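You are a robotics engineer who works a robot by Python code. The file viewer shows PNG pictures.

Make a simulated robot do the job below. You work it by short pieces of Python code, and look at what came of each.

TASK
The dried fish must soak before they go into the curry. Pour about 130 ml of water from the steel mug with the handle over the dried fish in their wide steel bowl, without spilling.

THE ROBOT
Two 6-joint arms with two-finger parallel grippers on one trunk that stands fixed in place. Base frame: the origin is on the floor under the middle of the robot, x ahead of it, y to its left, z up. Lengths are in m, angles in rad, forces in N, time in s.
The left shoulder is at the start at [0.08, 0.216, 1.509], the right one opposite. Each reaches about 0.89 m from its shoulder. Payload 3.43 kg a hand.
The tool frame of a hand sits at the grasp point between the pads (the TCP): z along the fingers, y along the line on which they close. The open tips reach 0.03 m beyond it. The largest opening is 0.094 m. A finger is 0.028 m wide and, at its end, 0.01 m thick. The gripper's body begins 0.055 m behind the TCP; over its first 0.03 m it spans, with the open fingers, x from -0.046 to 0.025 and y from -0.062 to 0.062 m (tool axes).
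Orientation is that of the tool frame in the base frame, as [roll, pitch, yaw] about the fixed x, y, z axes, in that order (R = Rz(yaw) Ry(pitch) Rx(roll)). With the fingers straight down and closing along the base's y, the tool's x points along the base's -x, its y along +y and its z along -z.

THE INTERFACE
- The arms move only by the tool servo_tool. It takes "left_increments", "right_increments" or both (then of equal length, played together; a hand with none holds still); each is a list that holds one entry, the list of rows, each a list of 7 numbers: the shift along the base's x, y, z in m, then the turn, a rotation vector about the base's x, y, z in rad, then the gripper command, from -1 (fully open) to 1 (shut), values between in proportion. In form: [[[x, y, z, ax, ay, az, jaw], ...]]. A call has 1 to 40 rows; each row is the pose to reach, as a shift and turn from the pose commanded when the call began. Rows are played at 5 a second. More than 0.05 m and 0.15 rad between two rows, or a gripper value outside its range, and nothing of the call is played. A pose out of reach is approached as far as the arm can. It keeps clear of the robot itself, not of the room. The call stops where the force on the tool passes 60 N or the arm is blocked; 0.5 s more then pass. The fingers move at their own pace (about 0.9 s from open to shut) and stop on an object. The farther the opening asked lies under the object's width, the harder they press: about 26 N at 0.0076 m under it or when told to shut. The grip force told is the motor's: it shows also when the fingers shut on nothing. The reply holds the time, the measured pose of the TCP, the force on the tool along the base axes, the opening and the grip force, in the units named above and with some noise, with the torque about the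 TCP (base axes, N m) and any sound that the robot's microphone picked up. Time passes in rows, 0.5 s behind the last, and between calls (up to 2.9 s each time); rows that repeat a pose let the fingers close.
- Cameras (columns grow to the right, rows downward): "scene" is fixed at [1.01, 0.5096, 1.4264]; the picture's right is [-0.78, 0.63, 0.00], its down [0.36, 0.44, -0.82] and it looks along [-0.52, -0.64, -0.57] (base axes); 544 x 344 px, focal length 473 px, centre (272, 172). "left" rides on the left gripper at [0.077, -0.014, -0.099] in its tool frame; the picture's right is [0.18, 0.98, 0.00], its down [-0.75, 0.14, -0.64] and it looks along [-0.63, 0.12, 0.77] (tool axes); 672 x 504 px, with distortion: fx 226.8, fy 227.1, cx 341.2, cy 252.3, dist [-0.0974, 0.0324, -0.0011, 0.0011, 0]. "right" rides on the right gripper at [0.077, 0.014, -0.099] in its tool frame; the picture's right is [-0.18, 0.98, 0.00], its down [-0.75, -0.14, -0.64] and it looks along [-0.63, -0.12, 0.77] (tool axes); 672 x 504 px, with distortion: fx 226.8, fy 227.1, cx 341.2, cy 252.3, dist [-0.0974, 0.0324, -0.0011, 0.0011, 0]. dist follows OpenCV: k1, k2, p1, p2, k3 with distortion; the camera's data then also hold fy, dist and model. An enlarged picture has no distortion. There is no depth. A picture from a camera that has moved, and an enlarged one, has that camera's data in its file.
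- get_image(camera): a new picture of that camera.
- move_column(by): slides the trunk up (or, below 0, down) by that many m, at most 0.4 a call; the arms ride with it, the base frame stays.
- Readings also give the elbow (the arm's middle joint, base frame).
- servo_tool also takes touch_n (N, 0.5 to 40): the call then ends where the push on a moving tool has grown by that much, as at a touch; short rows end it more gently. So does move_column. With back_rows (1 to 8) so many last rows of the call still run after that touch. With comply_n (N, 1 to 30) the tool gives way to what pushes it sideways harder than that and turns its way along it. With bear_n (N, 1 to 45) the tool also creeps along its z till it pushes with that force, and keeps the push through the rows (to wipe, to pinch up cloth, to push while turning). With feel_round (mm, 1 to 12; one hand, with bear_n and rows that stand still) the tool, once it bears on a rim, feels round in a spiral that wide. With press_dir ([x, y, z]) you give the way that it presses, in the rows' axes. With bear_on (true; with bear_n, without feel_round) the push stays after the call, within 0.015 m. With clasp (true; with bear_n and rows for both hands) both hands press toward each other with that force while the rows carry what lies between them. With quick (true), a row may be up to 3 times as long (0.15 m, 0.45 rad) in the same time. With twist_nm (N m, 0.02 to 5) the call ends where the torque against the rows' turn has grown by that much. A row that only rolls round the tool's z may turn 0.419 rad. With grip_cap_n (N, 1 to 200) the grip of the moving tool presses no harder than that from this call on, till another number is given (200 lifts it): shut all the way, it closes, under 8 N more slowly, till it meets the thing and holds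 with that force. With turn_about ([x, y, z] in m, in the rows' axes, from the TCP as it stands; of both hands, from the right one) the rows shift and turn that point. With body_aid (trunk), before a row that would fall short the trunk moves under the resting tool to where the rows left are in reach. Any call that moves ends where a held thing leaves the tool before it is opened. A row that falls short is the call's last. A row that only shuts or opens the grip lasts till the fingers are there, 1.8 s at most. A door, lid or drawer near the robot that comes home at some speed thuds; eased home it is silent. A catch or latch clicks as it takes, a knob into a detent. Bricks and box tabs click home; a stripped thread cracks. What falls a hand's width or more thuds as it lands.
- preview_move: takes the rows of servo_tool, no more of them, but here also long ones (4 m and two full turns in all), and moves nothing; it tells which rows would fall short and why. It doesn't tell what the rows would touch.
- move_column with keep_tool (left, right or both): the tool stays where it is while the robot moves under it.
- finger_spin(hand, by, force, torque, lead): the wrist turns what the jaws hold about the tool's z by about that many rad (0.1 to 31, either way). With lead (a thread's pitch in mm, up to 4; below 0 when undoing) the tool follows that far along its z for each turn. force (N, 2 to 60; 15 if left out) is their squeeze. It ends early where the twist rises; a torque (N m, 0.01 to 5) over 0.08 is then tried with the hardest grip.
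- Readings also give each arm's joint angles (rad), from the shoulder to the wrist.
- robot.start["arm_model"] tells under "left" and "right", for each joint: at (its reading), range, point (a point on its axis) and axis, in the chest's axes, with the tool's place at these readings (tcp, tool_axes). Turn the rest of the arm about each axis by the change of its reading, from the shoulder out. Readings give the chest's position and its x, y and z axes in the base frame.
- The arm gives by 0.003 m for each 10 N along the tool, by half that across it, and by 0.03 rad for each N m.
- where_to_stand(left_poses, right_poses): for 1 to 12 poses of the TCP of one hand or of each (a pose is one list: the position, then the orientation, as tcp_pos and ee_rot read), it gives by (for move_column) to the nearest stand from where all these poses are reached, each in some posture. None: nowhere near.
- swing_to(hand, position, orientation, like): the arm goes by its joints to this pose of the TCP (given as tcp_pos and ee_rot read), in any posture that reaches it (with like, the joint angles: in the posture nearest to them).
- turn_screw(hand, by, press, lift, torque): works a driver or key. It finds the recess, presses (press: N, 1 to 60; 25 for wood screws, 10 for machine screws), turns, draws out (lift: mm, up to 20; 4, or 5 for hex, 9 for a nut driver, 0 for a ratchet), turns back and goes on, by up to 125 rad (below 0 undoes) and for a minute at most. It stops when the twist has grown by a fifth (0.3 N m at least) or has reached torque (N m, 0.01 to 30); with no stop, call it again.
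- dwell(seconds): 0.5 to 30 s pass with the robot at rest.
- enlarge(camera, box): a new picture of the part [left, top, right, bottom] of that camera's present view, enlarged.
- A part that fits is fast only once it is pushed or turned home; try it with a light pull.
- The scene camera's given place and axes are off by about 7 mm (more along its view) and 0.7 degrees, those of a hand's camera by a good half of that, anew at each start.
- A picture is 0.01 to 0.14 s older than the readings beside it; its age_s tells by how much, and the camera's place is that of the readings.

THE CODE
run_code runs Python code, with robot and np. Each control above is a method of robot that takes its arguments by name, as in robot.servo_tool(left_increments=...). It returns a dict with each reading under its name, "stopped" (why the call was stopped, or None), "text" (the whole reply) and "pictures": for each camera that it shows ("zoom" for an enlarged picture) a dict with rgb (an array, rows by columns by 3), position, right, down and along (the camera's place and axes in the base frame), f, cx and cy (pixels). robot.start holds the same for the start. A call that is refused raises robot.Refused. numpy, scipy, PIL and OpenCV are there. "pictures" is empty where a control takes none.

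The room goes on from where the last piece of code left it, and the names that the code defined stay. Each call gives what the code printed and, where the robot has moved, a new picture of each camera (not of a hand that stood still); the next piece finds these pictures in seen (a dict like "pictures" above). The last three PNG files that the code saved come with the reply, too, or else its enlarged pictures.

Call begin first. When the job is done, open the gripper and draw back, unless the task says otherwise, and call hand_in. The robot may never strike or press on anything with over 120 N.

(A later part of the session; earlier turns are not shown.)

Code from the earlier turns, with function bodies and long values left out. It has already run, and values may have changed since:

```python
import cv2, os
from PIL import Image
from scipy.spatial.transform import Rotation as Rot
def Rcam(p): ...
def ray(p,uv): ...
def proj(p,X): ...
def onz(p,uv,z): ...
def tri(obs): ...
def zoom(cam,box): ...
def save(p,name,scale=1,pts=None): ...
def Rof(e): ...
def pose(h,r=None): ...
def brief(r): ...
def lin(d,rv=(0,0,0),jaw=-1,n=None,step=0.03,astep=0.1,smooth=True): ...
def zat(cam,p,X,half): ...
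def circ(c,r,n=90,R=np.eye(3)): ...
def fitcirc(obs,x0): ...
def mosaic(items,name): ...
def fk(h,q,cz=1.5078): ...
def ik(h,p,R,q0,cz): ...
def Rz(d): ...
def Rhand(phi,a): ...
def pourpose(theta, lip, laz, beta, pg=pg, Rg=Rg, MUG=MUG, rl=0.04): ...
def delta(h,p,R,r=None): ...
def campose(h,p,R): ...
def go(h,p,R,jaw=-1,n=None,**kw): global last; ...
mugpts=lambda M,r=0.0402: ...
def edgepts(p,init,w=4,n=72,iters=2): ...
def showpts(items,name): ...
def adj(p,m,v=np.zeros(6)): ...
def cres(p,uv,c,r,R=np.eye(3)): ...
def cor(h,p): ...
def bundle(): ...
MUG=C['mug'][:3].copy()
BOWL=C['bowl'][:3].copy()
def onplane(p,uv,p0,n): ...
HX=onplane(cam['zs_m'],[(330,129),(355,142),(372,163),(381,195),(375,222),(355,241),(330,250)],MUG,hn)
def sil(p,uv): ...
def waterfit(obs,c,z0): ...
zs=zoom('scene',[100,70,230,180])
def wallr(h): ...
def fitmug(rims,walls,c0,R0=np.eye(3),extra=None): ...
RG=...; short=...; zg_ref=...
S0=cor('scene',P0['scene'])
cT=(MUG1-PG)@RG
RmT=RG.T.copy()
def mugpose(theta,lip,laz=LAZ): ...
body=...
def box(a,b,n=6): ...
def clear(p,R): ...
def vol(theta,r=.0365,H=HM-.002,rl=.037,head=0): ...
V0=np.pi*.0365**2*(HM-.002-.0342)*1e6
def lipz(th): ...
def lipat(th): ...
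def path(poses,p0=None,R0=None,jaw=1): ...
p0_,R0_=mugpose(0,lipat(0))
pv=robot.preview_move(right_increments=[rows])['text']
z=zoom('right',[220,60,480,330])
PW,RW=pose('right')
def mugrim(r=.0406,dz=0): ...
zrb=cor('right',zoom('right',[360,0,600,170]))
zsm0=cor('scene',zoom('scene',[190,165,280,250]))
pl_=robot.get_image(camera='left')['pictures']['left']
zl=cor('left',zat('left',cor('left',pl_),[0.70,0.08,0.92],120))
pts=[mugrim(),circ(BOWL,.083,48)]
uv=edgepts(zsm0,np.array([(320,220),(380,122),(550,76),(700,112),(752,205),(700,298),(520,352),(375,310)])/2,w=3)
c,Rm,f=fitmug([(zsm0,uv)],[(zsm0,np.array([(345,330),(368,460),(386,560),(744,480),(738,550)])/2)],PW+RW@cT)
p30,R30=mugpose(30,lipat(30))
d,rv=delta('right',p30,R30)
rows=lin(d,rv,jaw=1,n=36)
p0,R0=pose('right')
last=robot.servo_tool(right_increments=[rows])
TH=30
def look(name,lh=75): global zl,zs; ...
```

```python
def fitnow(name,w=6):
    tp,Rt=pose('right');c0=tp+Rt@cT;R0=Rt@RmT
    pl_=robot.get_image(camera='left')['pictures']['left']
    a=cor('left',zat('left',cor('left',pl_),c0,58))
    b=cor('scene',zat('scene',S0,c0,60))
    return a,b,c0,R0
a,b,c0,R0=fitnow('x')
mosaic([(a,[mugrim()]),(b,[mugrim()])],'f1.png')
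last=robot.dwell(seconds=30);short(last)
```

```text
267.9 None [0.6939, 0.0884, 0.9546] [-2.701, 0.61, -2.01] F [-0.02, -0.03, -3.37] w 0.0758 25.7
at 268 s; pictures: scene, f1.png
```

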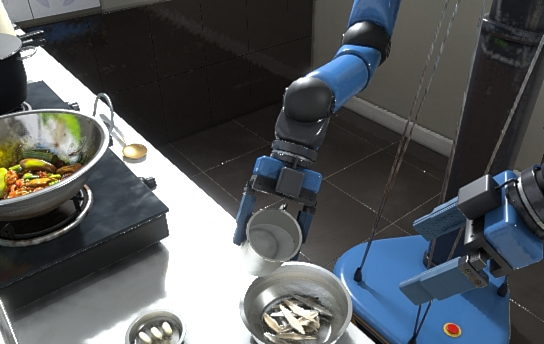

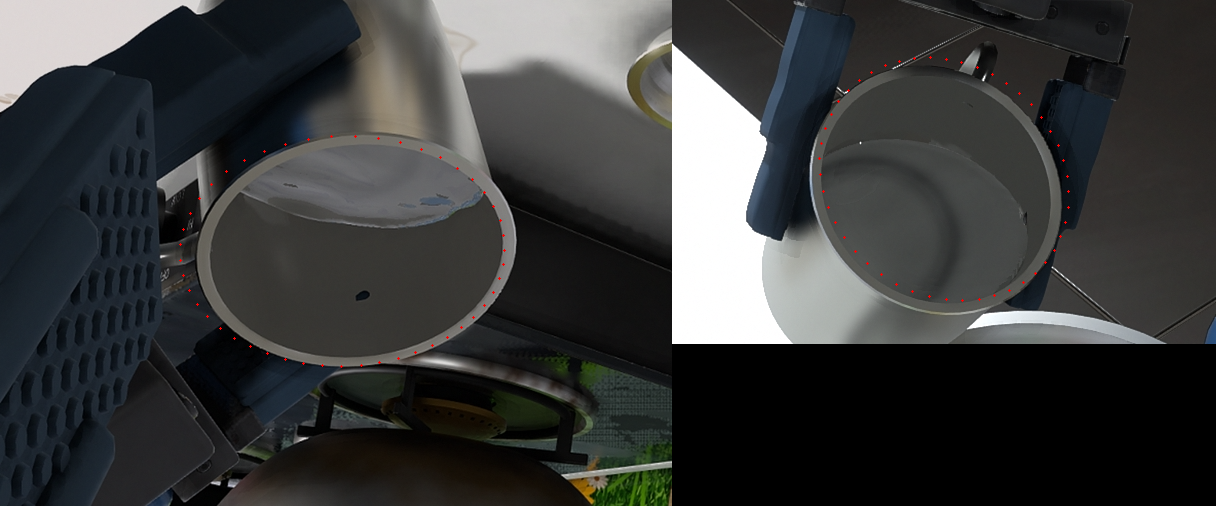

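```python
ua=edgepts(a,[(196,262),(240,175),(370,131),(475,165),(517,235),(480,315),(345,366),(240,335)],w=4)
ub=edgepts(b,np.array([(810,170),(840,95),(930,66),(1020,110),(1062,205),(1035,280),(960,315),(855,270)])-[672,0],w=4)
c,Rm,f=fitmug([(a,ua),(b,ub)],[(b,[(91,250),(93,280)]),(a,[(440,30),(465,100),(482,160)])],c0,R0)
print(c,Rm[:,2],'tilt',np.degrees(np.arccos(Rm[2,2])),'model',c0,R0[:,2],np.std(f))
lipw=circ(c,.04,360,Rm);print('lip',lipw[lipw[:,2].argmin()],BOWL)
DT=np.degrees(np.arccos(Rm[2,2]))-30
def lipat(th): return np.array([BOWL[0]-0.005,BOWL[1]+np.interp(th,[30,42,60],[-.008,-.005,0.0]),lipz(th)+0.001])
CMD=(p30,R30)
def tilt(t1,rate=5,hold=0,jaw=1):
    global TH,CMD,last
    n=int(max(3,np.ceil(abs(t1-TH)/rate*5)))
    s=np.arange(1,n+1)/n;s=0.5*s+0.5*s*s*(3-2*s)
    poses=[mugpose(t,lipat(t)) for t in TH+(t1-TH)*s];poses+=[poses[-1]]*hold
    last=robot.servo_tool(right_increments=[path(poses,*CMD)]);short(last)
    TH=t1;CMD=poses[-1]
print([clear(*mugpose(t,lipat(t)))[0] for t in range(30,70,4)])
tilt(36,rate=4);
tilt(47,rate=5)
look('t47a.png',85)
last=robot.dwell(seconds=0.5)
look('t47b.png',85)
tilt(40,rate=8)
look('t40.png',85)
```

```text
[0.7055 0.1155 0.9762] [0.045  0.521  0.8524] tilt 31.526518417323278 model [0.7018 0.115  0.9778] [0.0005 0.4968 0.8678] 0.7950139910759029
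lip [0.7085 0.1495 0.9553] [0.7021 0.1591 0.8692]
[np.float64(0.0175), np.float64(0.016), np.float64(0.0147), np.float64(0.0136), np.float64(0.0128), np.float64(0.013), np.float64(0.0141), np.float64(0.0157), np.float64(0.0172), np.float64(0.0194)]
269.9 None [0.6869, 0.09, 0.9561] [-2.648, 0.518, -1.981] F [-0.4, 0.4, -4.0] w 0.0757 25.3
272.7 None [0.6891, 0.0932, 0.957] [-2.568, 0.338, -1.951] F [-0.1, -0.2, -4.2] w 0.0754 25.1
275.3 None [0.6891, 0.0932, 0.9566] [-2.619, 0.45, -1.972] F [-0.7, 0.4, -2.8] w 0.0754 25.0
at 276 s; pictures: scene, right, t47a.png, t47b.png, t40.png
```

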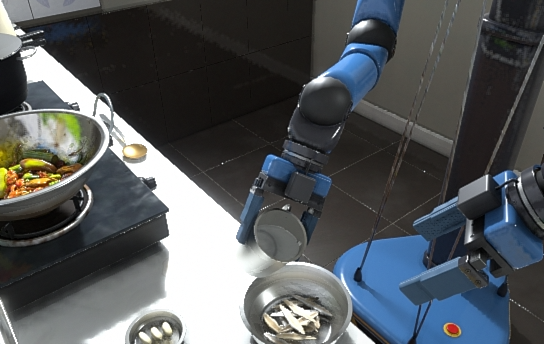

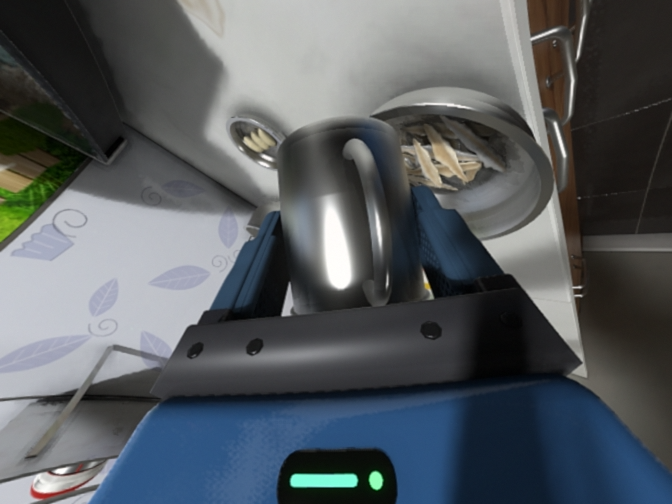

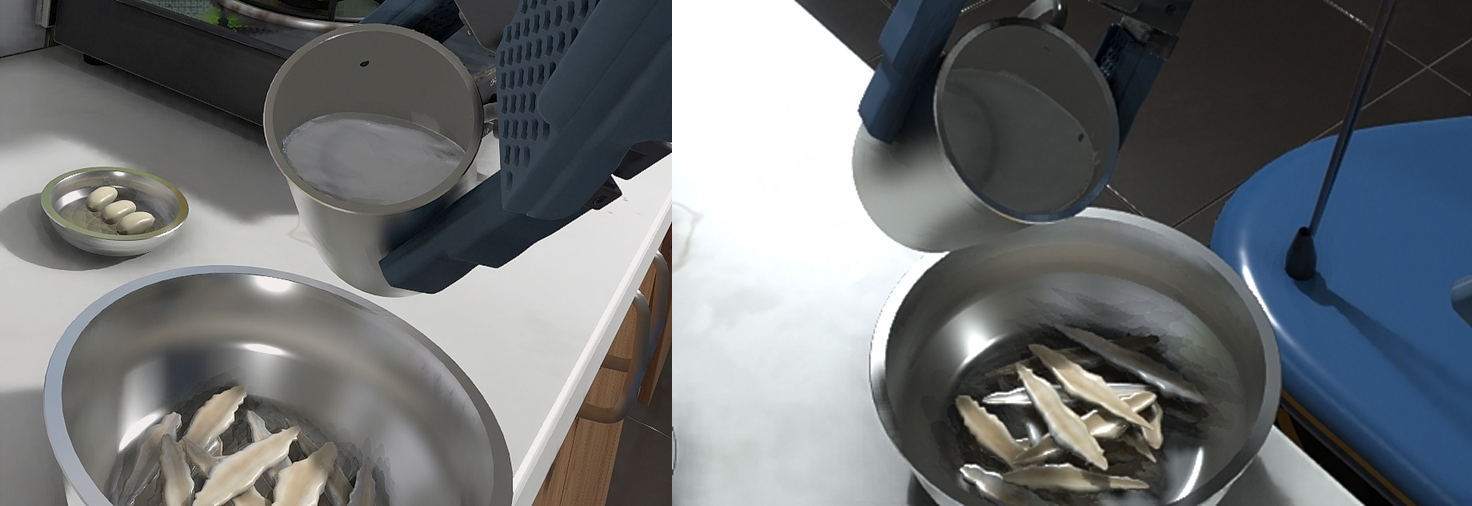

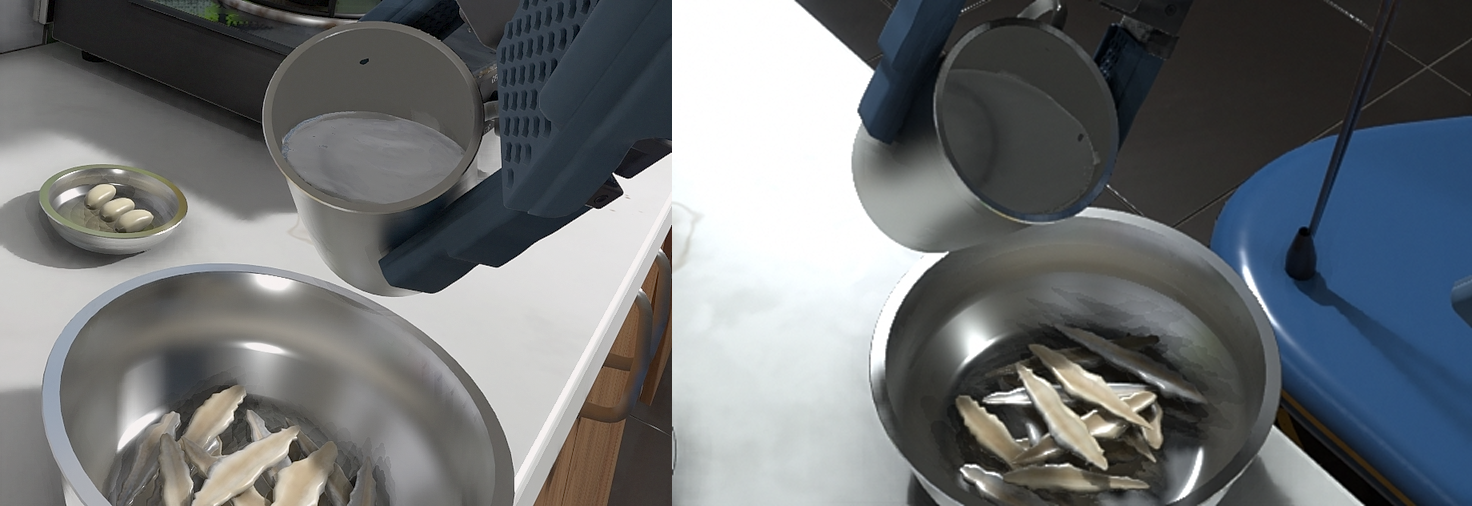

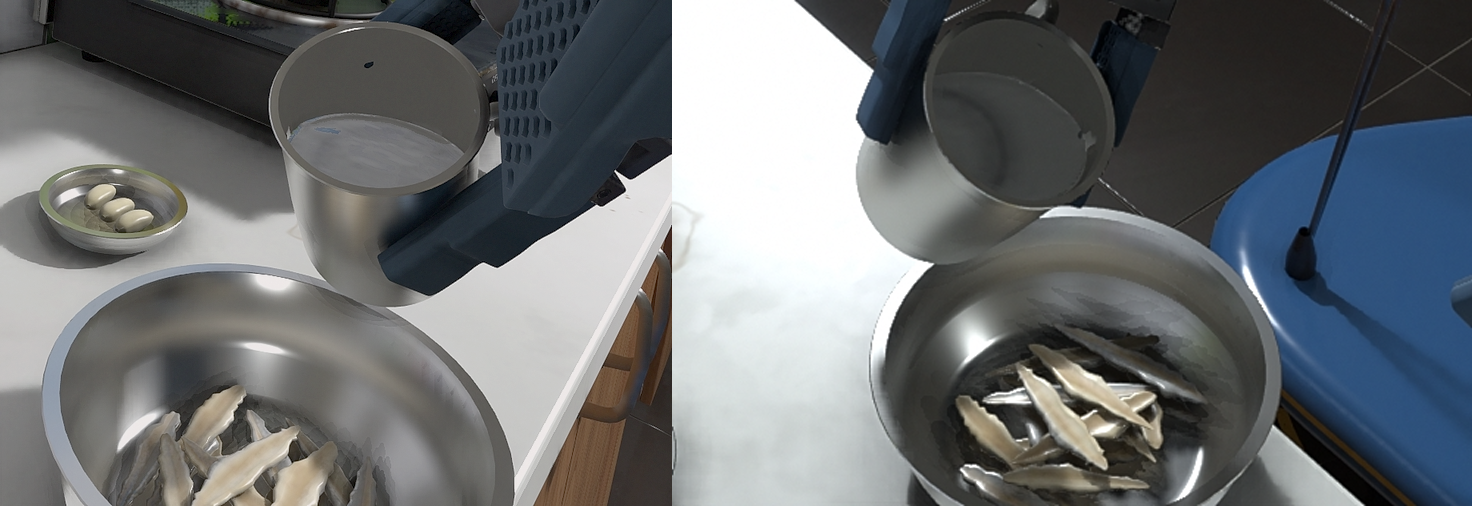

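```python
a,b,c0,R0=fitnow('x')
z=zoom('right',[220,60,480,330])
mosaic([(a,[mugrim()]),(b,[mugrim()])],'f2.png')
last=robot.dwell(seconds=30);short(last)
z2=zoom('right',[220,60,480,330])
Image.fromarray(np.hstack([zg_ref['rgb'],z['rgb'],z2['rgb']])).save('ov4.png')
```

```text
306.0 None [0.6892, 0.0933, 0.9568] [-2.619, 0.45, -1.972] F [-0.03, -0.06, -3.31] w 0.0754 24.4
at 306 s; pictures: scene, f2.png
```

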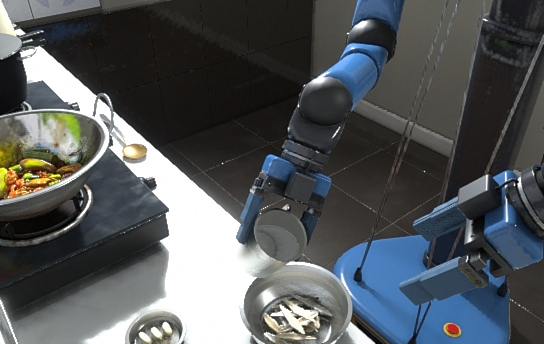

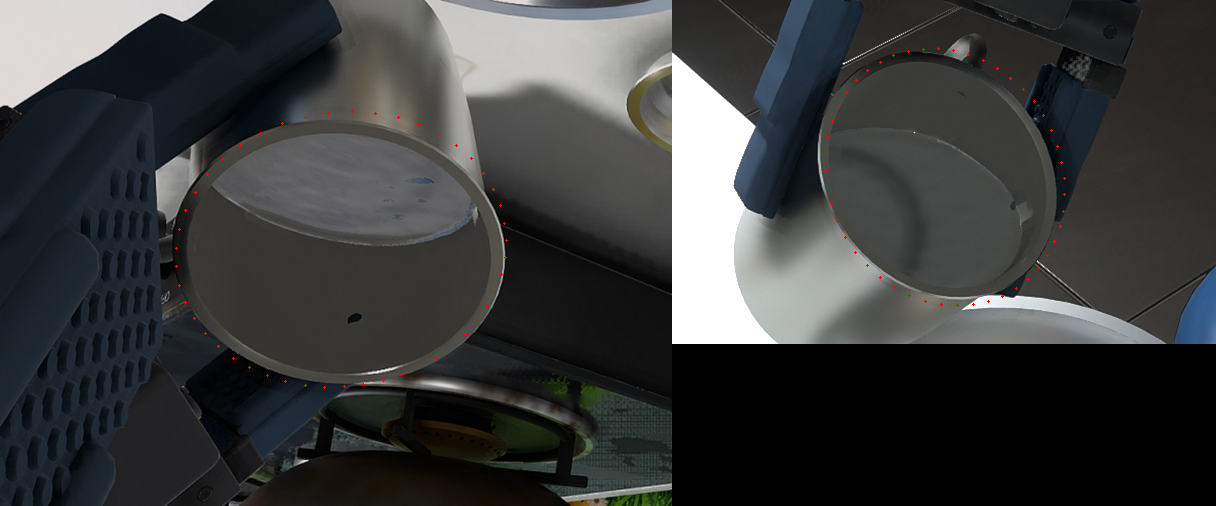

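```python
ua=edgepts(a,[(177,258),(220,165),(345,120),(455,163),(505,255),(470,335),(345,383),(225,340)],w=4)
ub=edgepts(b,np.array([(818,145),(845,75),(915,51),(1010,95),(1057,195),(1035,262),(960,297),(860,250)])-[672,0],w=4)
c,Rm,f=fitmug([(a,ua),(b,ub)],[(b,[(63,240),(72,212)]),(a,[(440,30),(465,100),(480,170)])],c0,R0)
tp,Rt=pose('right')
ax=Rm[:,2]@Rt
print(c,Rm[:,2],'tilt',np.degrees(np.arccos(Rm[2,2])),'model',c0,R0[:,2],np.std(f))
print('axis in tool',ax,np.degrees(np.arctan2(-ax[2],-ax[0])),'orig',np.degrees(np.arctan2(-RmT[2,2],-RmT[0,2])),'c in tool',(c-tp)@Rt,cT)
showpts([(a,ua),(b,ub)],'f3.png')
```

```text
[0.6978 0.1203 0.9748] [-0.0858  0.5502  0.8306] tilt 33.83644514395038 model [0.6972 0.1234 0.9749] [0.0031 0.6402 0.7682] 0.6877284195810268
axis in tool [-0.7872 -0.016  -0.6165] 38.06633967694473 orig 30.01093076315373 c in tool [-0.0332  0.0003 -0.0047] [-0.0359  0.0022 -0.0048]
at 306 s; pictures: f3.png
```

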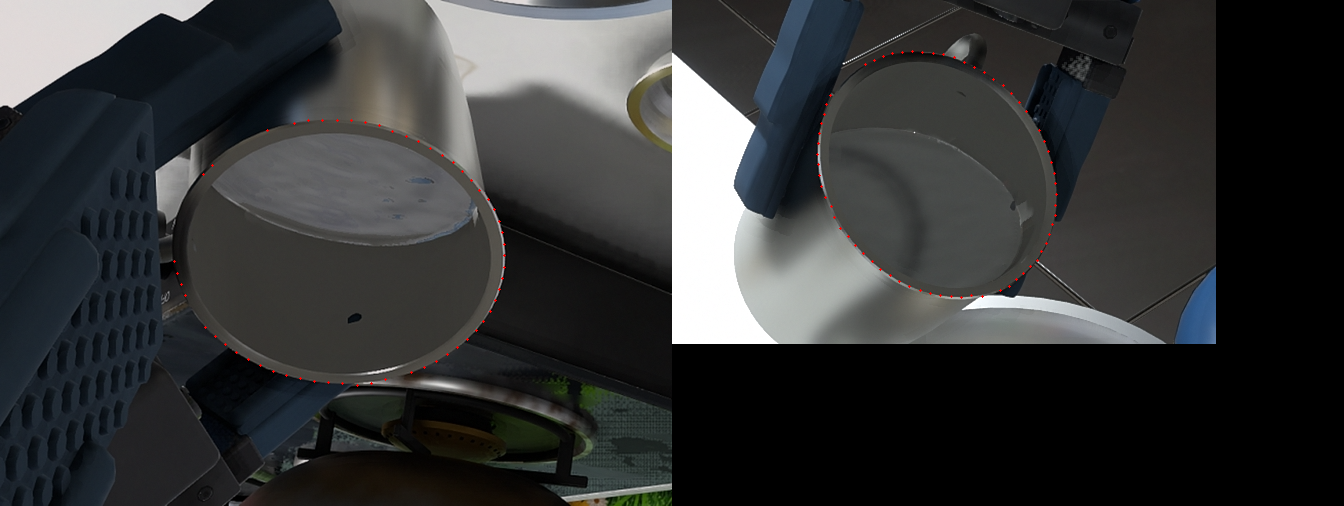

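View /workdir/runs/start0/ov4.png

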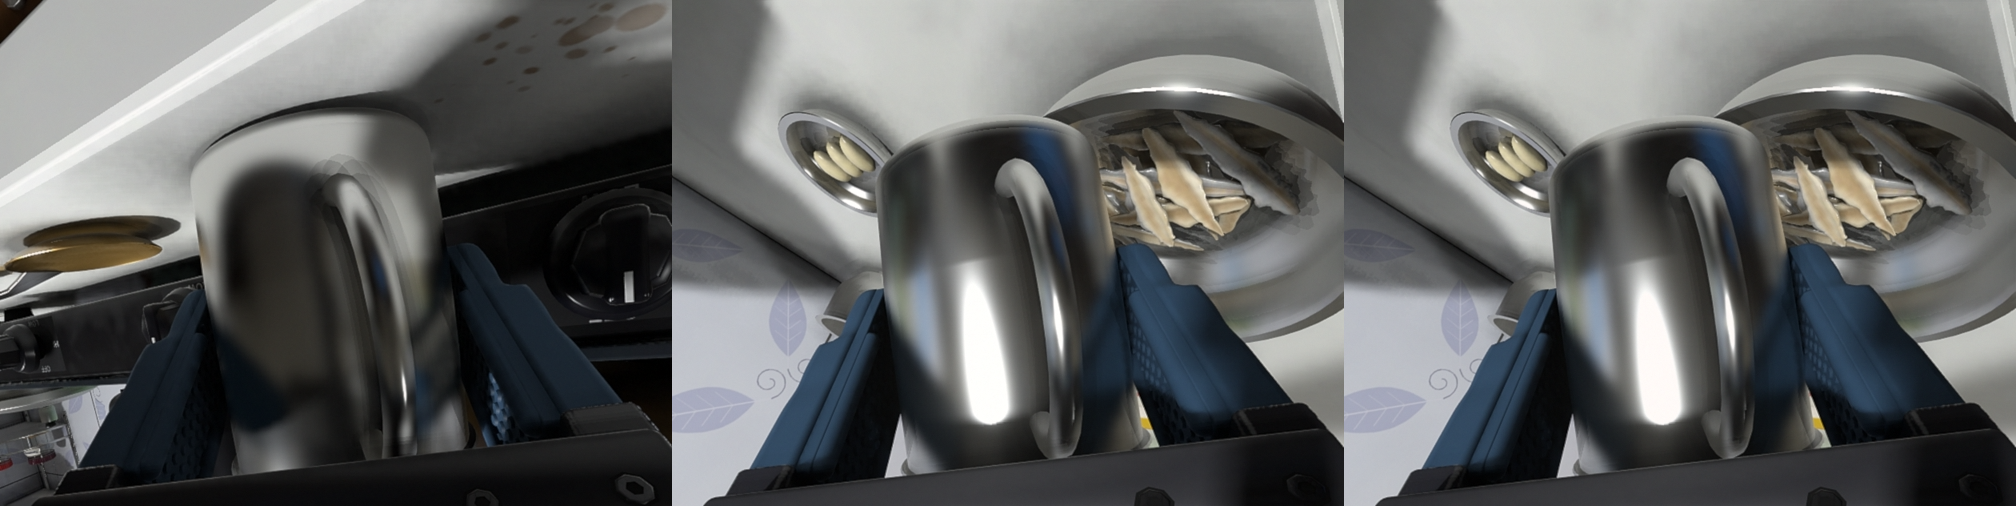

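```python
cT=(c-tp)@Rt
az=Rm[:,2]@Rt;az[1]*=0.5;az/=np.linalg.norm(az)
ay=np.array([0,1.,0]);ay-=az*(ay@az);ay/=np.linalg.norm(ay)
RmT=np.stack([np.cross(ay,az),ay,az],1)   # mug frame in tool: x forward, y left, z up
BETA=73;LAZ=108
def mugpose(theta,lip):
    l=Rz(LAZ)[:,0]
    Rmw=Rot.from_rotvec(np.cross([0,0,1],l)*np.radians(theta)).as_matrix()@Rz(LAZ-BETA)
    R=Rmw@RmT.T
    cw=np.array(lip)-Rmw@(.040*Rz(BETA)[:,0])
    return cw-R@cT,R
bodyT=body@RmT.T+cT
hT=((HX-MUG)@Rz(-24))@RmT.T+cT
handT=np.vstack([box([-.014,.038,-.055],[.014,.056,.01]),box([-.014,.038,.01],[.014,.049,.03]),box([-.014,-.056,-.055],[.014,-.038,.03]),box([-.046,-.062,-.12],[.03,.062,-.055]),box([.06,-.01,-.13],[.10,.04,-.09]),hT])
def lipat(th): return np.r_[BOWL[:2]+Rz(LAZ)[:2,0]*np.interp(th,[30,42,60],[-.008,-.005,0.0]),lipz(th)+0.002]
q=np.array(last['right_joint angles'])
for th in (25,30,38,42,46,50,54,58,62,66,70):
    p,R=mugpose(th,lipat(th));q,e=ik('right',p,R,q,1.372)
    H=p+handT@R.T-lipat(th);l=Rz(LAZ)[:,0];n_=Rz(LAZ)[:,1]
    near=H[(np.abs(H@n_)<.02)&(H[:,2]<0)]
    print(th,p,np.array(clear(p,R)),'finger behind lip',round((near@l).max(),4) if len(near) else None,q,round(e,4),fk('right',q,1.372)[2][5])
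p30,R30=mugpose(30,lipat(30))
d,rv=delta('right',p30,R30);print(d,rv)
rows=lin(d,rv,jaw=1,n=20);p0,R0=pose('right')
for r_ in np.array(rows)[::3]:
    R=Rot.from_rotvec(r_[3:6]).as_matrix()@R0;print(np.array(clear(p0+r_[:3],R)),np.degrees(np.arccos((R@RmT)[2,2])).round(1))
print(robot.preview_move(right_increments=[rows+path([mugpose(t,lipat(t)) for t in range(34,71,4)])])['text'])
```

```text
25 [0.706  0.0957 0.9575] [0.0211 0.8827 0.0453 0.9089] finger behind lip 0.0014 [-0.5235  0.5769  0.      1.1191 -0.2787 -0.878  -0.2058] 0.0 [0.5554 0.0589 1.0916]
30 [0.7061 0.0953 0.9577] [0.0192 0.882  0.0476 0.9063] finger behind lip -0.0011 [-0.5434  0.5855  0.      1.1001 -0.3708 -0.8893 -0.1976] 0.0 [0.5519 0.0696 1.0903]
38 [0.7055 0.0974 0.9572] [0.0162 0.8814 0.0481 0.9023] finger behind lip -0.0049 [-0.5792  0.6039  0.      1.0527 -0.5231 -0.9034 -0.1752] 0.0 [0.5456 0.089  1.0853]
42 [0.705  0.0988 0.957 ] [0.0149 0.8816 0.0454 0.9006] finger behind lip -0.0068 [-0.597   0.6149  0.      1.0227 -0.5999 -0.91   -0.1615] 0.0 [0.5424 0.0988 1.0818]
46 [0.7044 0.1006 0.9567] [0.0139 0.8821 0.043  0.8992] finger behind lip -0.0087 [-0.6149  0.6275  0.      0.9877 -0.6774 -0.9166 -0.1455] 0.0 [0.5392 0.1088 1.0777]
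50 [0.7038 0.1026 0.9563] [0.014  0.883  0.0408 0.898 ] finger behind lip -0.0105 [-0.6325  0.6418  0.      0.9474 -0.7557 -0.9232 -0.1269] 0.0 [0.536  0.1187 1.0729]
54 [0.7031 0.1048 0.9558] [0.015  0.8841 0.039  0.897 ] finger behind lip -0.0123 [-0.6498  0.6583  0.      0.9009 -0.8349 -0.9301 -0.1053] 0.0 [0.5328 0.1285 1.0675]
58 [0.7022 0.1073 0.9553] [0.0166 0.8854 0.0374 0.8962] finger behind lip -0.014 [-0.6667  0.6776  0.      0.847  -0.9152 -0.9374 -0.0798] 0.0 [0.5296 0.1382 1.0615]
62 [0.7015 0.1095 0.9548] [0.0182 0.8872 0.0359 0.8958] finger behind lip -0.0157 [-0.6822  0.6994  0.      0.7868 -0.996  -0.9455 -0.0517] 0.0 [0.5267 0.1472 1.055 ]
66 [0.7009 0.1113 0.9544] [0.0203 0.8894 0.0345 0.8957] finger behind lip -0.0172 [-0.6963  0.7244  0.      0.7185 -1.0776 -0.9544 -0.0198] 0.0 [0.524  0.1555 1.0481]
70 [0.7003 0.1134 0.9539] [0.023  0.8918 0.0334 0.8957] finger behind lip -0.0187 [-0.7098  0.756   0.      0.6346 -1.1627 -0.9641  0.0208] 0.0 [0.5214 0.1636 1.0406]
[0.0169 0.002  0.0009] [ 0.1161 -0.1717 -0.1606]
[0.0136 0.8778 0.0405 0.9053] 34.2
[0.0143 0.8782 0.0417 0.9052] 33.7
[0.0154 0.8789 0.0441 0.9053] 32.9
[0.0167 0.8798 0.0474 0.9054] 31.9
[0.018  0.8807 0.05   0.9057] 31.0
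[0.0187 0.8816 0.0485 0.9061] 30.4
[0.0191 0.882  0.0476 0.9063] 30.0
every row is in reach
at 306 s; pictures: scene
```

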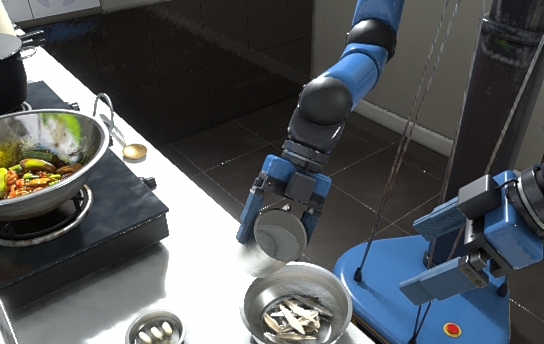

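```python
last=robot.servo_tool(right_increments=[rows]);short(last);print(delta('right',p30,R30))
TH=30;CMD=(p30,R30)
def look(name,lh=95):
    global zl,zs
    pl_=robot.get_image(camera='left')['pictures']['left']
    zl=cor('left',zat('left',cor('left',pl_),[0.70,0.15,0.905],lh))
    zs=cor('scene',zoom('scene',[215,205,375,344]))
    a=np.clip(255*(zl['rgb'][::-1,::-1]/255.)**0.7,0,255).astype(np.uint8)
    b=cv2.resize(zs['rgb'],None,fx=506/344,fy=506/344,interpolation=cv2.INTER_CUBIC)
    Image.fromarray(np.hstack([a,b[:506]])).save(name)
tilt(38,rate=4)
look('u38.png')
tilt(48,rate=5)
look('u48a.png')
last=robot.dwell(seconds=0.5)
tilt(42,rate=8)
look('u42.png')
z2=zoom('right',[220,60,480,330])
```

```text
310.0 None [0.7039, 0.0935, 0.9577] [-2.498, 0.63, -2.064] F [0.4, -0.6, -2.9] w 0.0754 24.7
(array([0.0022, 0.0018, 0.    ]), array([-0.0005,  0.0003, -0.0067]))
312.7 None [0.7037, 0.0957, 0.9555] [-2.376, 0.531, -2.0] F [-0.3, 0.7, -3.1] w 0.0754 25.0
315.8 None [0.7042, 0.1006, 0.9553] [-2.253, 0.399, -1.945] F [0.1, 0.1, -3.5] w 0.0754 24.2
318.5 None [0.7052, 0.0956, 0.9561] [-2.326, 0.479, -1.975] F [-0.6, 0.1, -3.6] w 0.0754 24.1
at 319 s; pictures: scene, right, u38.png, u48a.png, u42.png
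```

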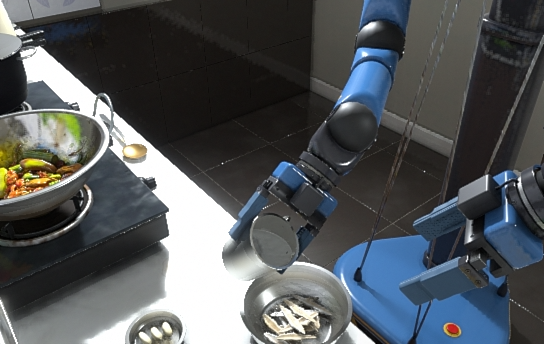

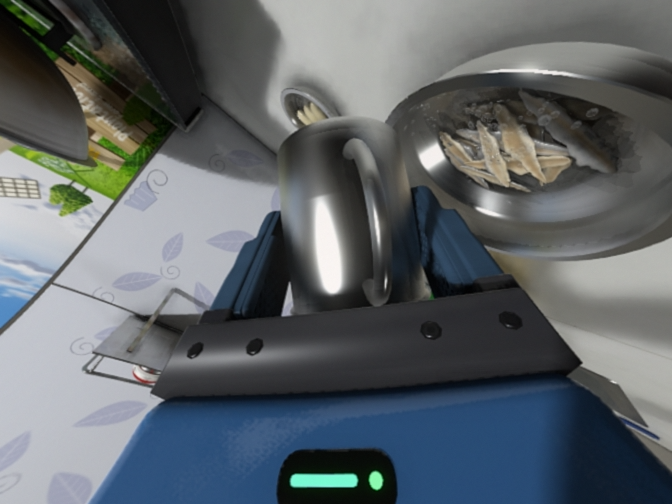

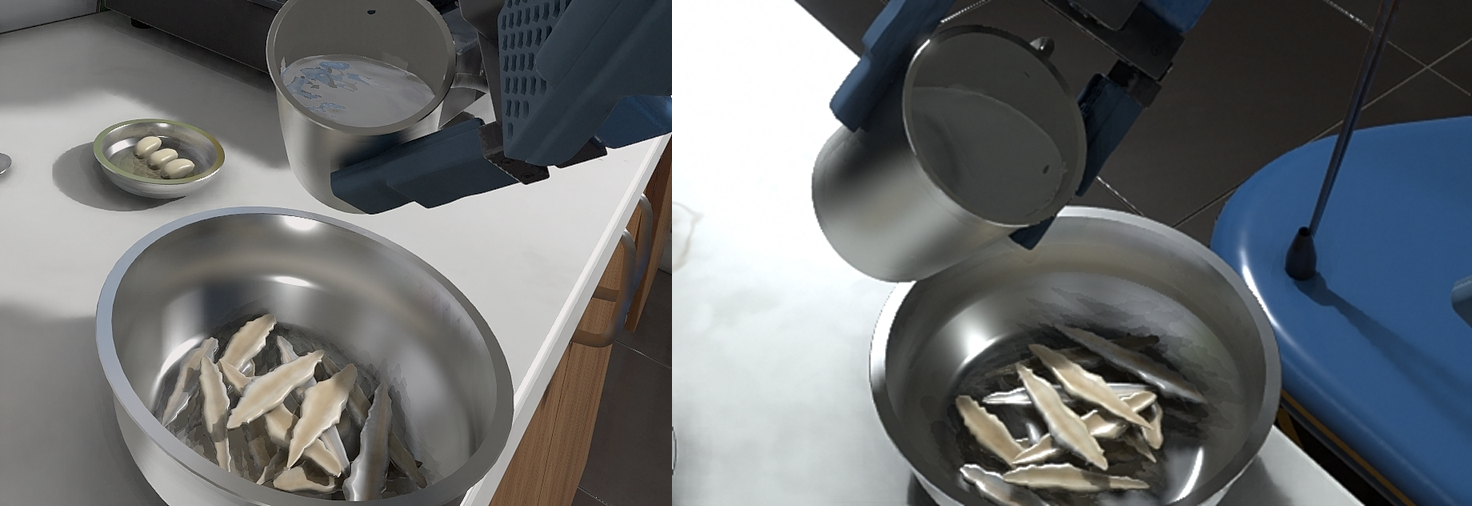

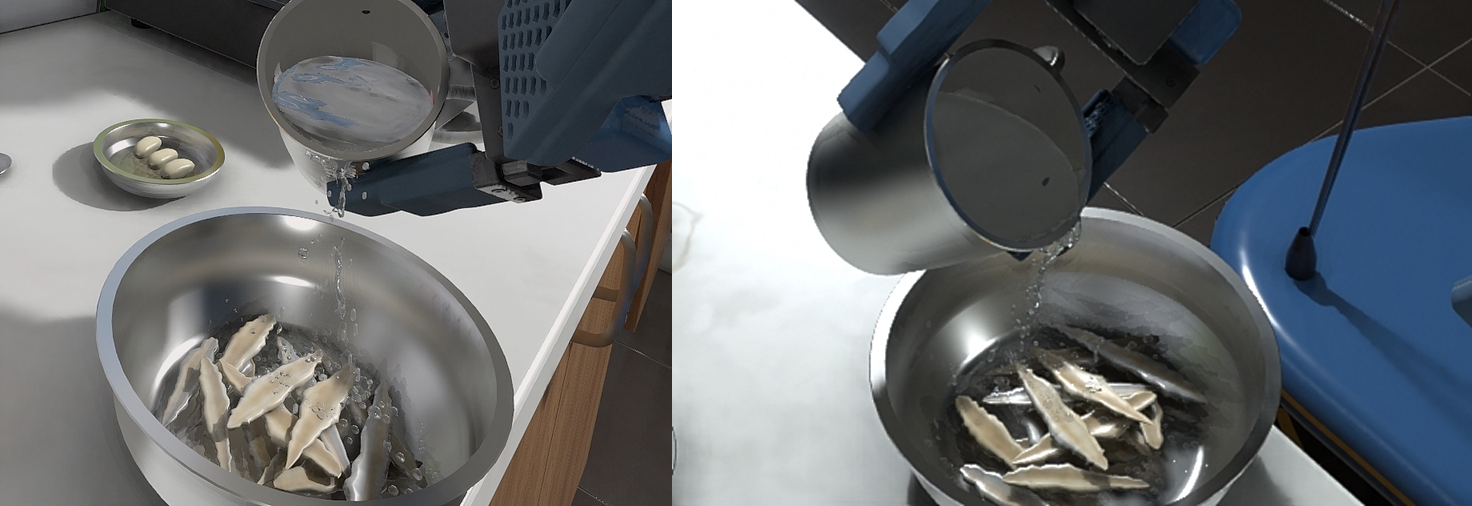

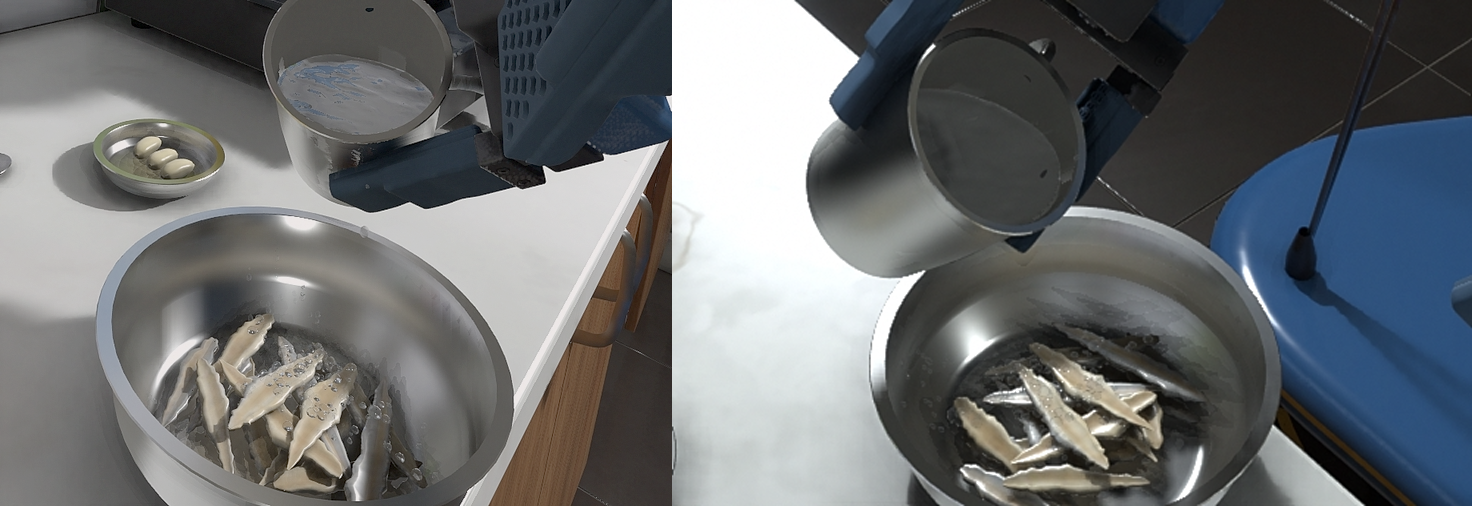

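```python
last=robot.dwell(seconds=2)
last=robot.dwell(seconds=30);short(last)
look('v42.png',70)
za=zoom('left',[250,70,400,180]);zb=zoom('right',[370,10,672,270])
Image.fromarray(np.hstack([np.clip(255*(za['rgb'][::-1,::-1]/255.)**0.8,0,255).astype(np.uint8),zb['rgb']])).save('v42b.png')
```

```text
352.7 None [0.7039, 0.0973, 0.9561] [-2.324, 0.479, -1.974] F [0.0, 0.0, -3.24] w 0.0754 24.2
at 353 s; pictures: scene, v42.png, v42b.png
```

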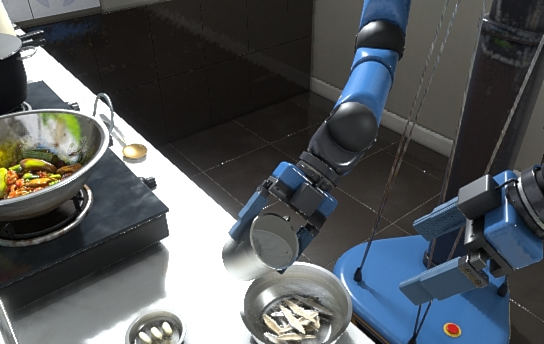

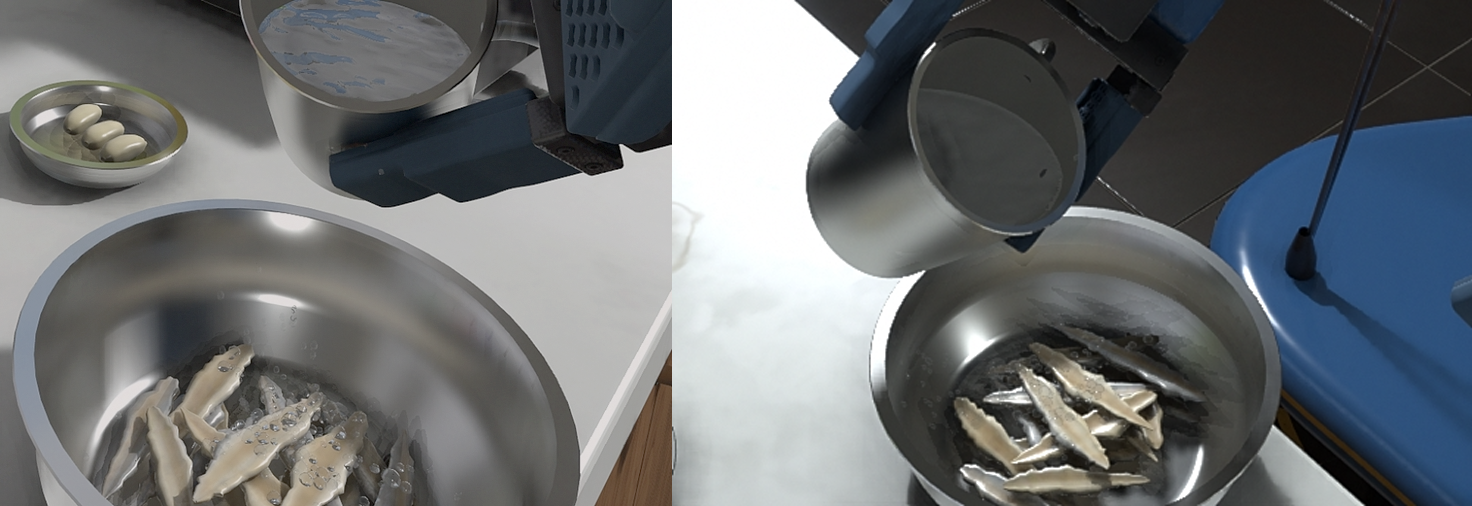

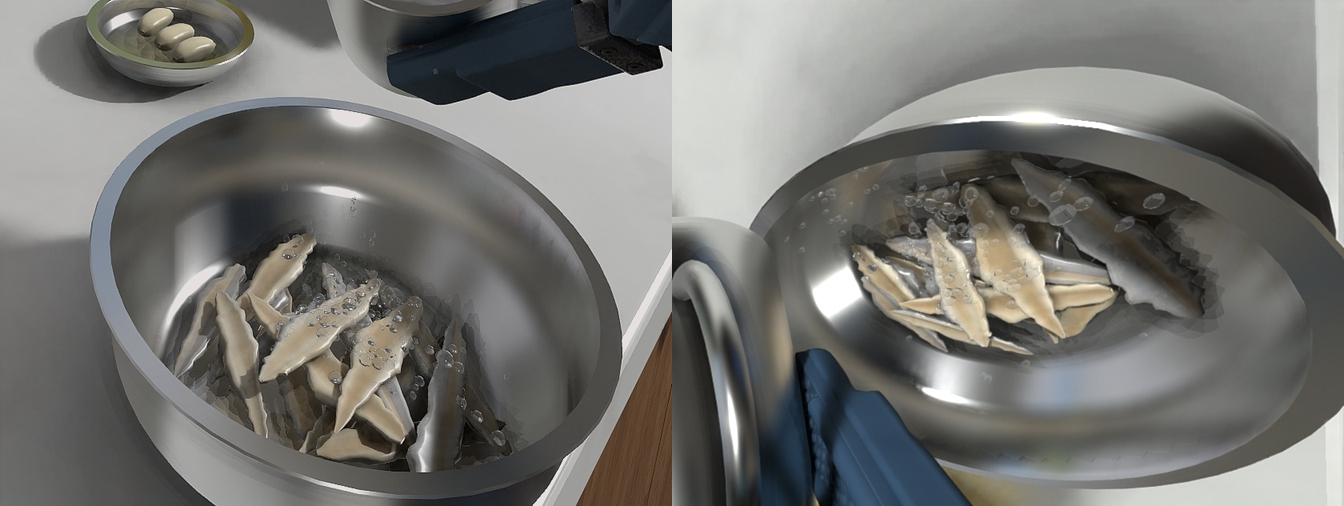

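```python
def lipat(th): return np.r_[BOWL[:2]+[0.002,0]+Rz(LAZ)[:2,0]*np.interp(th,[30,42,60],[.006,.009,0.013]),lipz(th)-0.002]
q=np.array(last['right_joint angles'])
for th in (30,36,42,48,54,60,66,70):
    p,R=mugpose(th,lipat(th));q,e=ik('right',p,R,q,1.372);print(th,lipat(th),np.array(clear(p,R)),q[3].round(2),round(e,4))
new=mugpose(42,lipat(42))
last=robot.servo_tool(right_increments=[lin(new[0]-CMD[0],jaw=1,n=12)]);short(last);CMD=new
tilt(53,rate=5)
look('w53.png')
tilt(59,rate=4,hold=2)
look('w59.png')
tilt(50,rate=10)
last=robot.dwell(seconds=2)
last=robot.dwell(seconds=30);short(last)
look('w50.png')
```

```text
30 [0.7023 0.1648 0.9562] [0.02   0.878  0.0428 0.9023] 1.06 0.0
36 [0.7018 0.1662 0.9502] [0.0185 0.8774 0.0446 0.8992] 1.02 0.0
42 [0.7014 0.1676 0.9442] [0.0173 0.8776 0.0471 0.8966] 0.97 0.0
48 [0.7009 0.1689 0.9382] [0.0163 0.8785 0.0496 0.8946] 0.91 0.0
54 [0.7005 0.1701 0.9322] [0.0156 0.8801 0.0464 0.893 ] 0.83 0.0
60 [0.7001 0.1714 0.9262] [0.0154 0.8822 0.0438 0.8918] 0.74 0.0
66 [0.7001 0.1714 0.9208] [0.0168 0.8854 0.0411 0.8917] 0.62 0.0
70 [0.7001 0.1714 0.9172] [0.0187 0.8878 0.0397 0.8917] 0.5 0.0
355.3 None [0.7019, 0.111, 0.9516] [-2.324, 0.479, -1.974] F [-0.1, -0.3, -3.2] w 0.0754 24.6
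358.1 None [0.699, 0.1153, 0.9514] [-2.196, 0.335, -1.923] F [-0.4, 0.3, -3.2] w 0.0753 24.8
361.0 None [0.6987, 0.119, 0.9511] [-2.129, 0.244, -1.904] F [-0.3, -0.35, -2.42] w 0.0753 24.5
363.5 None [0.6997, 0.1135, 0.951] [-2.226, 0.373, -1.937] F [0.7, -0.2, -2.0] w 0.0753 24.5
395.6 None [0.6991, 0.1131, 0.9517] [-2.224, 0.373, -1.937] F [-0.01, 0.03, -2.52] w 0.0753 24.4
at 396 s; pictures: scene, right, w53.png, w59.png, w50.png
```

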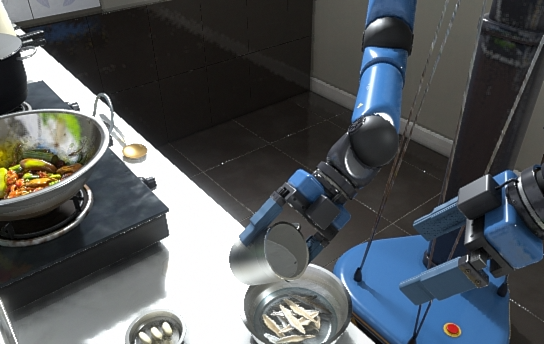

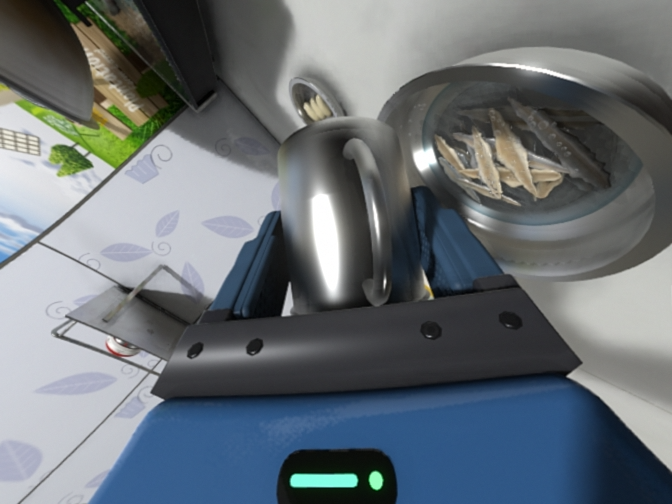

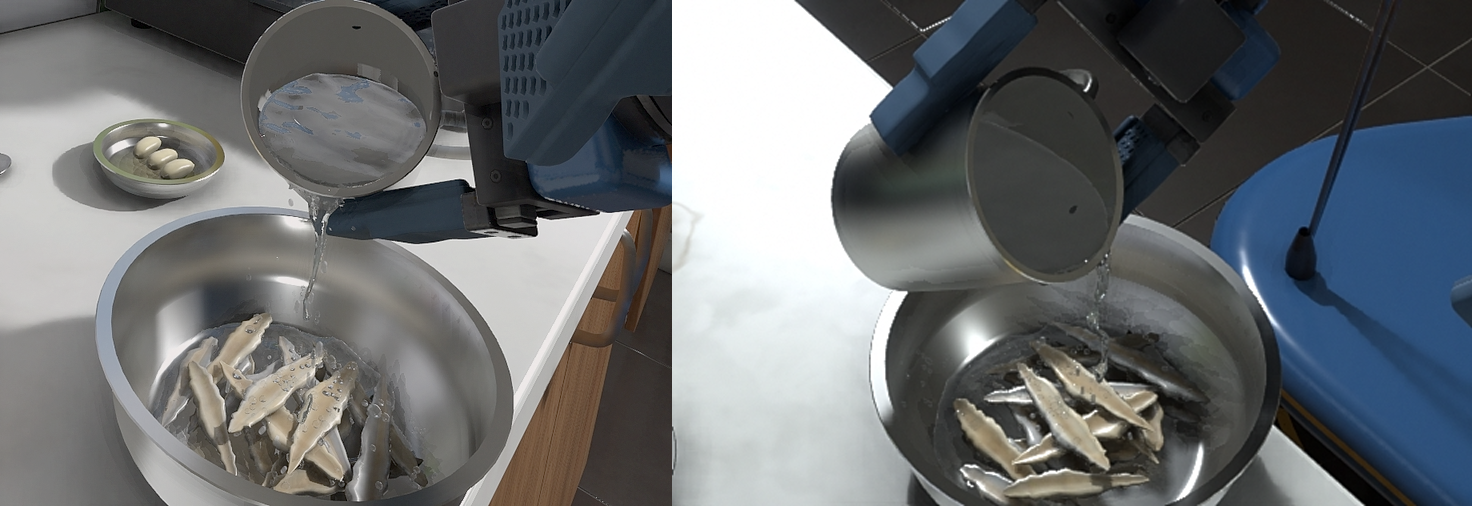

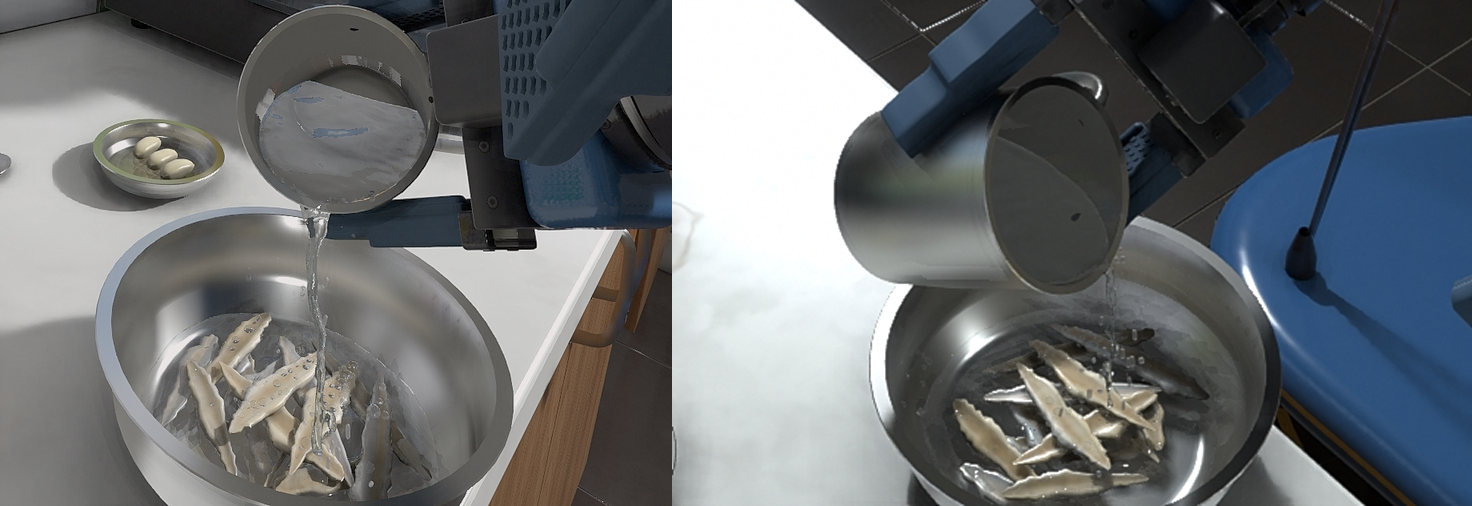

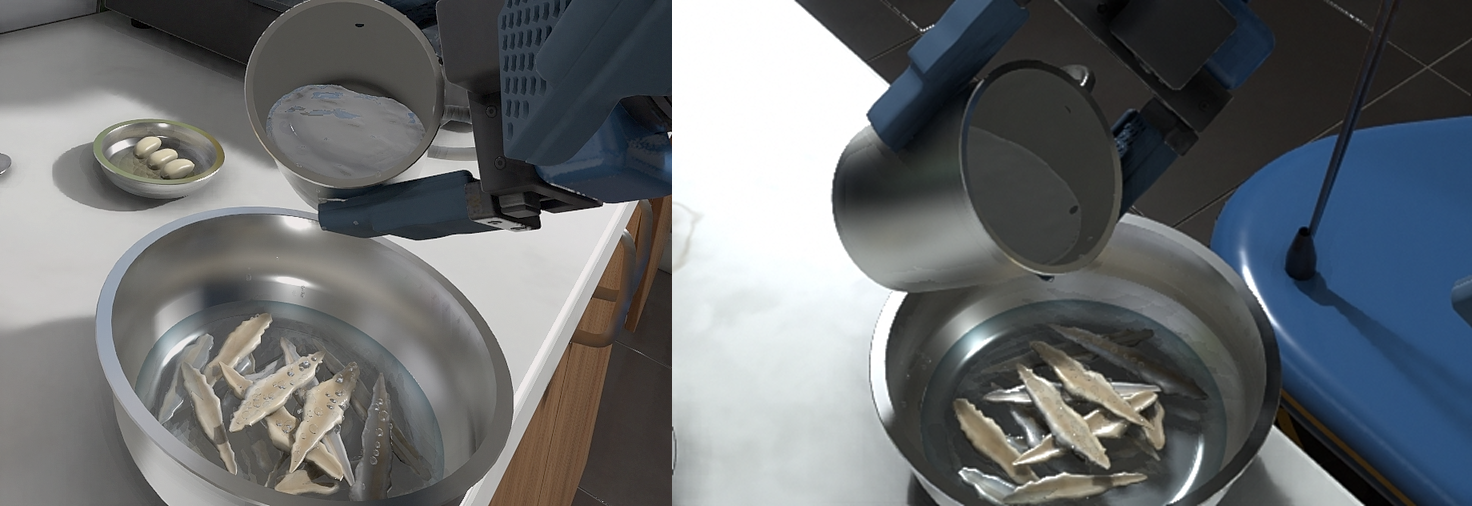

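```python
W0=np.mean([3.33,3.29,3.28,3.37,3.31])
last=robot.dwell(seconds=30);short(last)
w1=(2.52-last['right_mean force'][2])/2;print('poured',(W0-w1)/9.81e-3, 'model 59',V0-vol(59),'66',V0-vol(66))
tilt(56,rate=6)
tilt(66,rate=4.5,hold=2)
look('x66.png')
tilt(56,rate=10)
last=robot.dwell(seconds=2)
ws=[]
for i in range(3):
    last=robot.dwell(seconds=30);short(last);ws.append(-last['right_mean force'][2])
print('poured',(W0-np.mean(ws))/9.81e-3)
look('x56.png')
```

```text
425.6 None [0.6991, 0.1131, 0.9517] [-2.224, 0.373, -1.937] F [0.04, -0.07, -2.5] w 0.0754 24.5
poured 82.16106014271153 model 59 102.25182360038704 66 144.5097267832994
426.9 None [0.6994, 0.1162, 0.9529] [-2.158, 0.295, -1.912] F [-0.2, -0.2, -1.9] w 0.0754 24.4
429.9 None [0.6981, 0.1209, 0.9513] [-2.05, 0.147, -1.887] F [0.13, -0.34, -1.9] w 0.0754 24.2
432.0 None [0.6993, 0.1173, 0.9516] [-2.157, 0.294, -1.911] F [-0.7, -0.6, -1.9] w 0.0754 23.7
464.1 None [0.6994, 0.1172, 0.9516] [-2.155, 0.291, -1.911] F [-0.03, -0.04, -2.08] w 0.0754 24.0
494.1 None [0.6994, 0.1172, 0.9516] [-2.155, 0.291, -1.911] F [0.0, 0.0, -2.08] w 0.0754 23.9
524.1 None [0.6994, 0.1172, 0.9516] [-2.155, 0.291, -1.911] F [0.03, 0.01, -2.06] w 0.0753 24.0
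poured 126.67346245327893
at 524 s; pictures: scene, right, x66.png, x56.png
```

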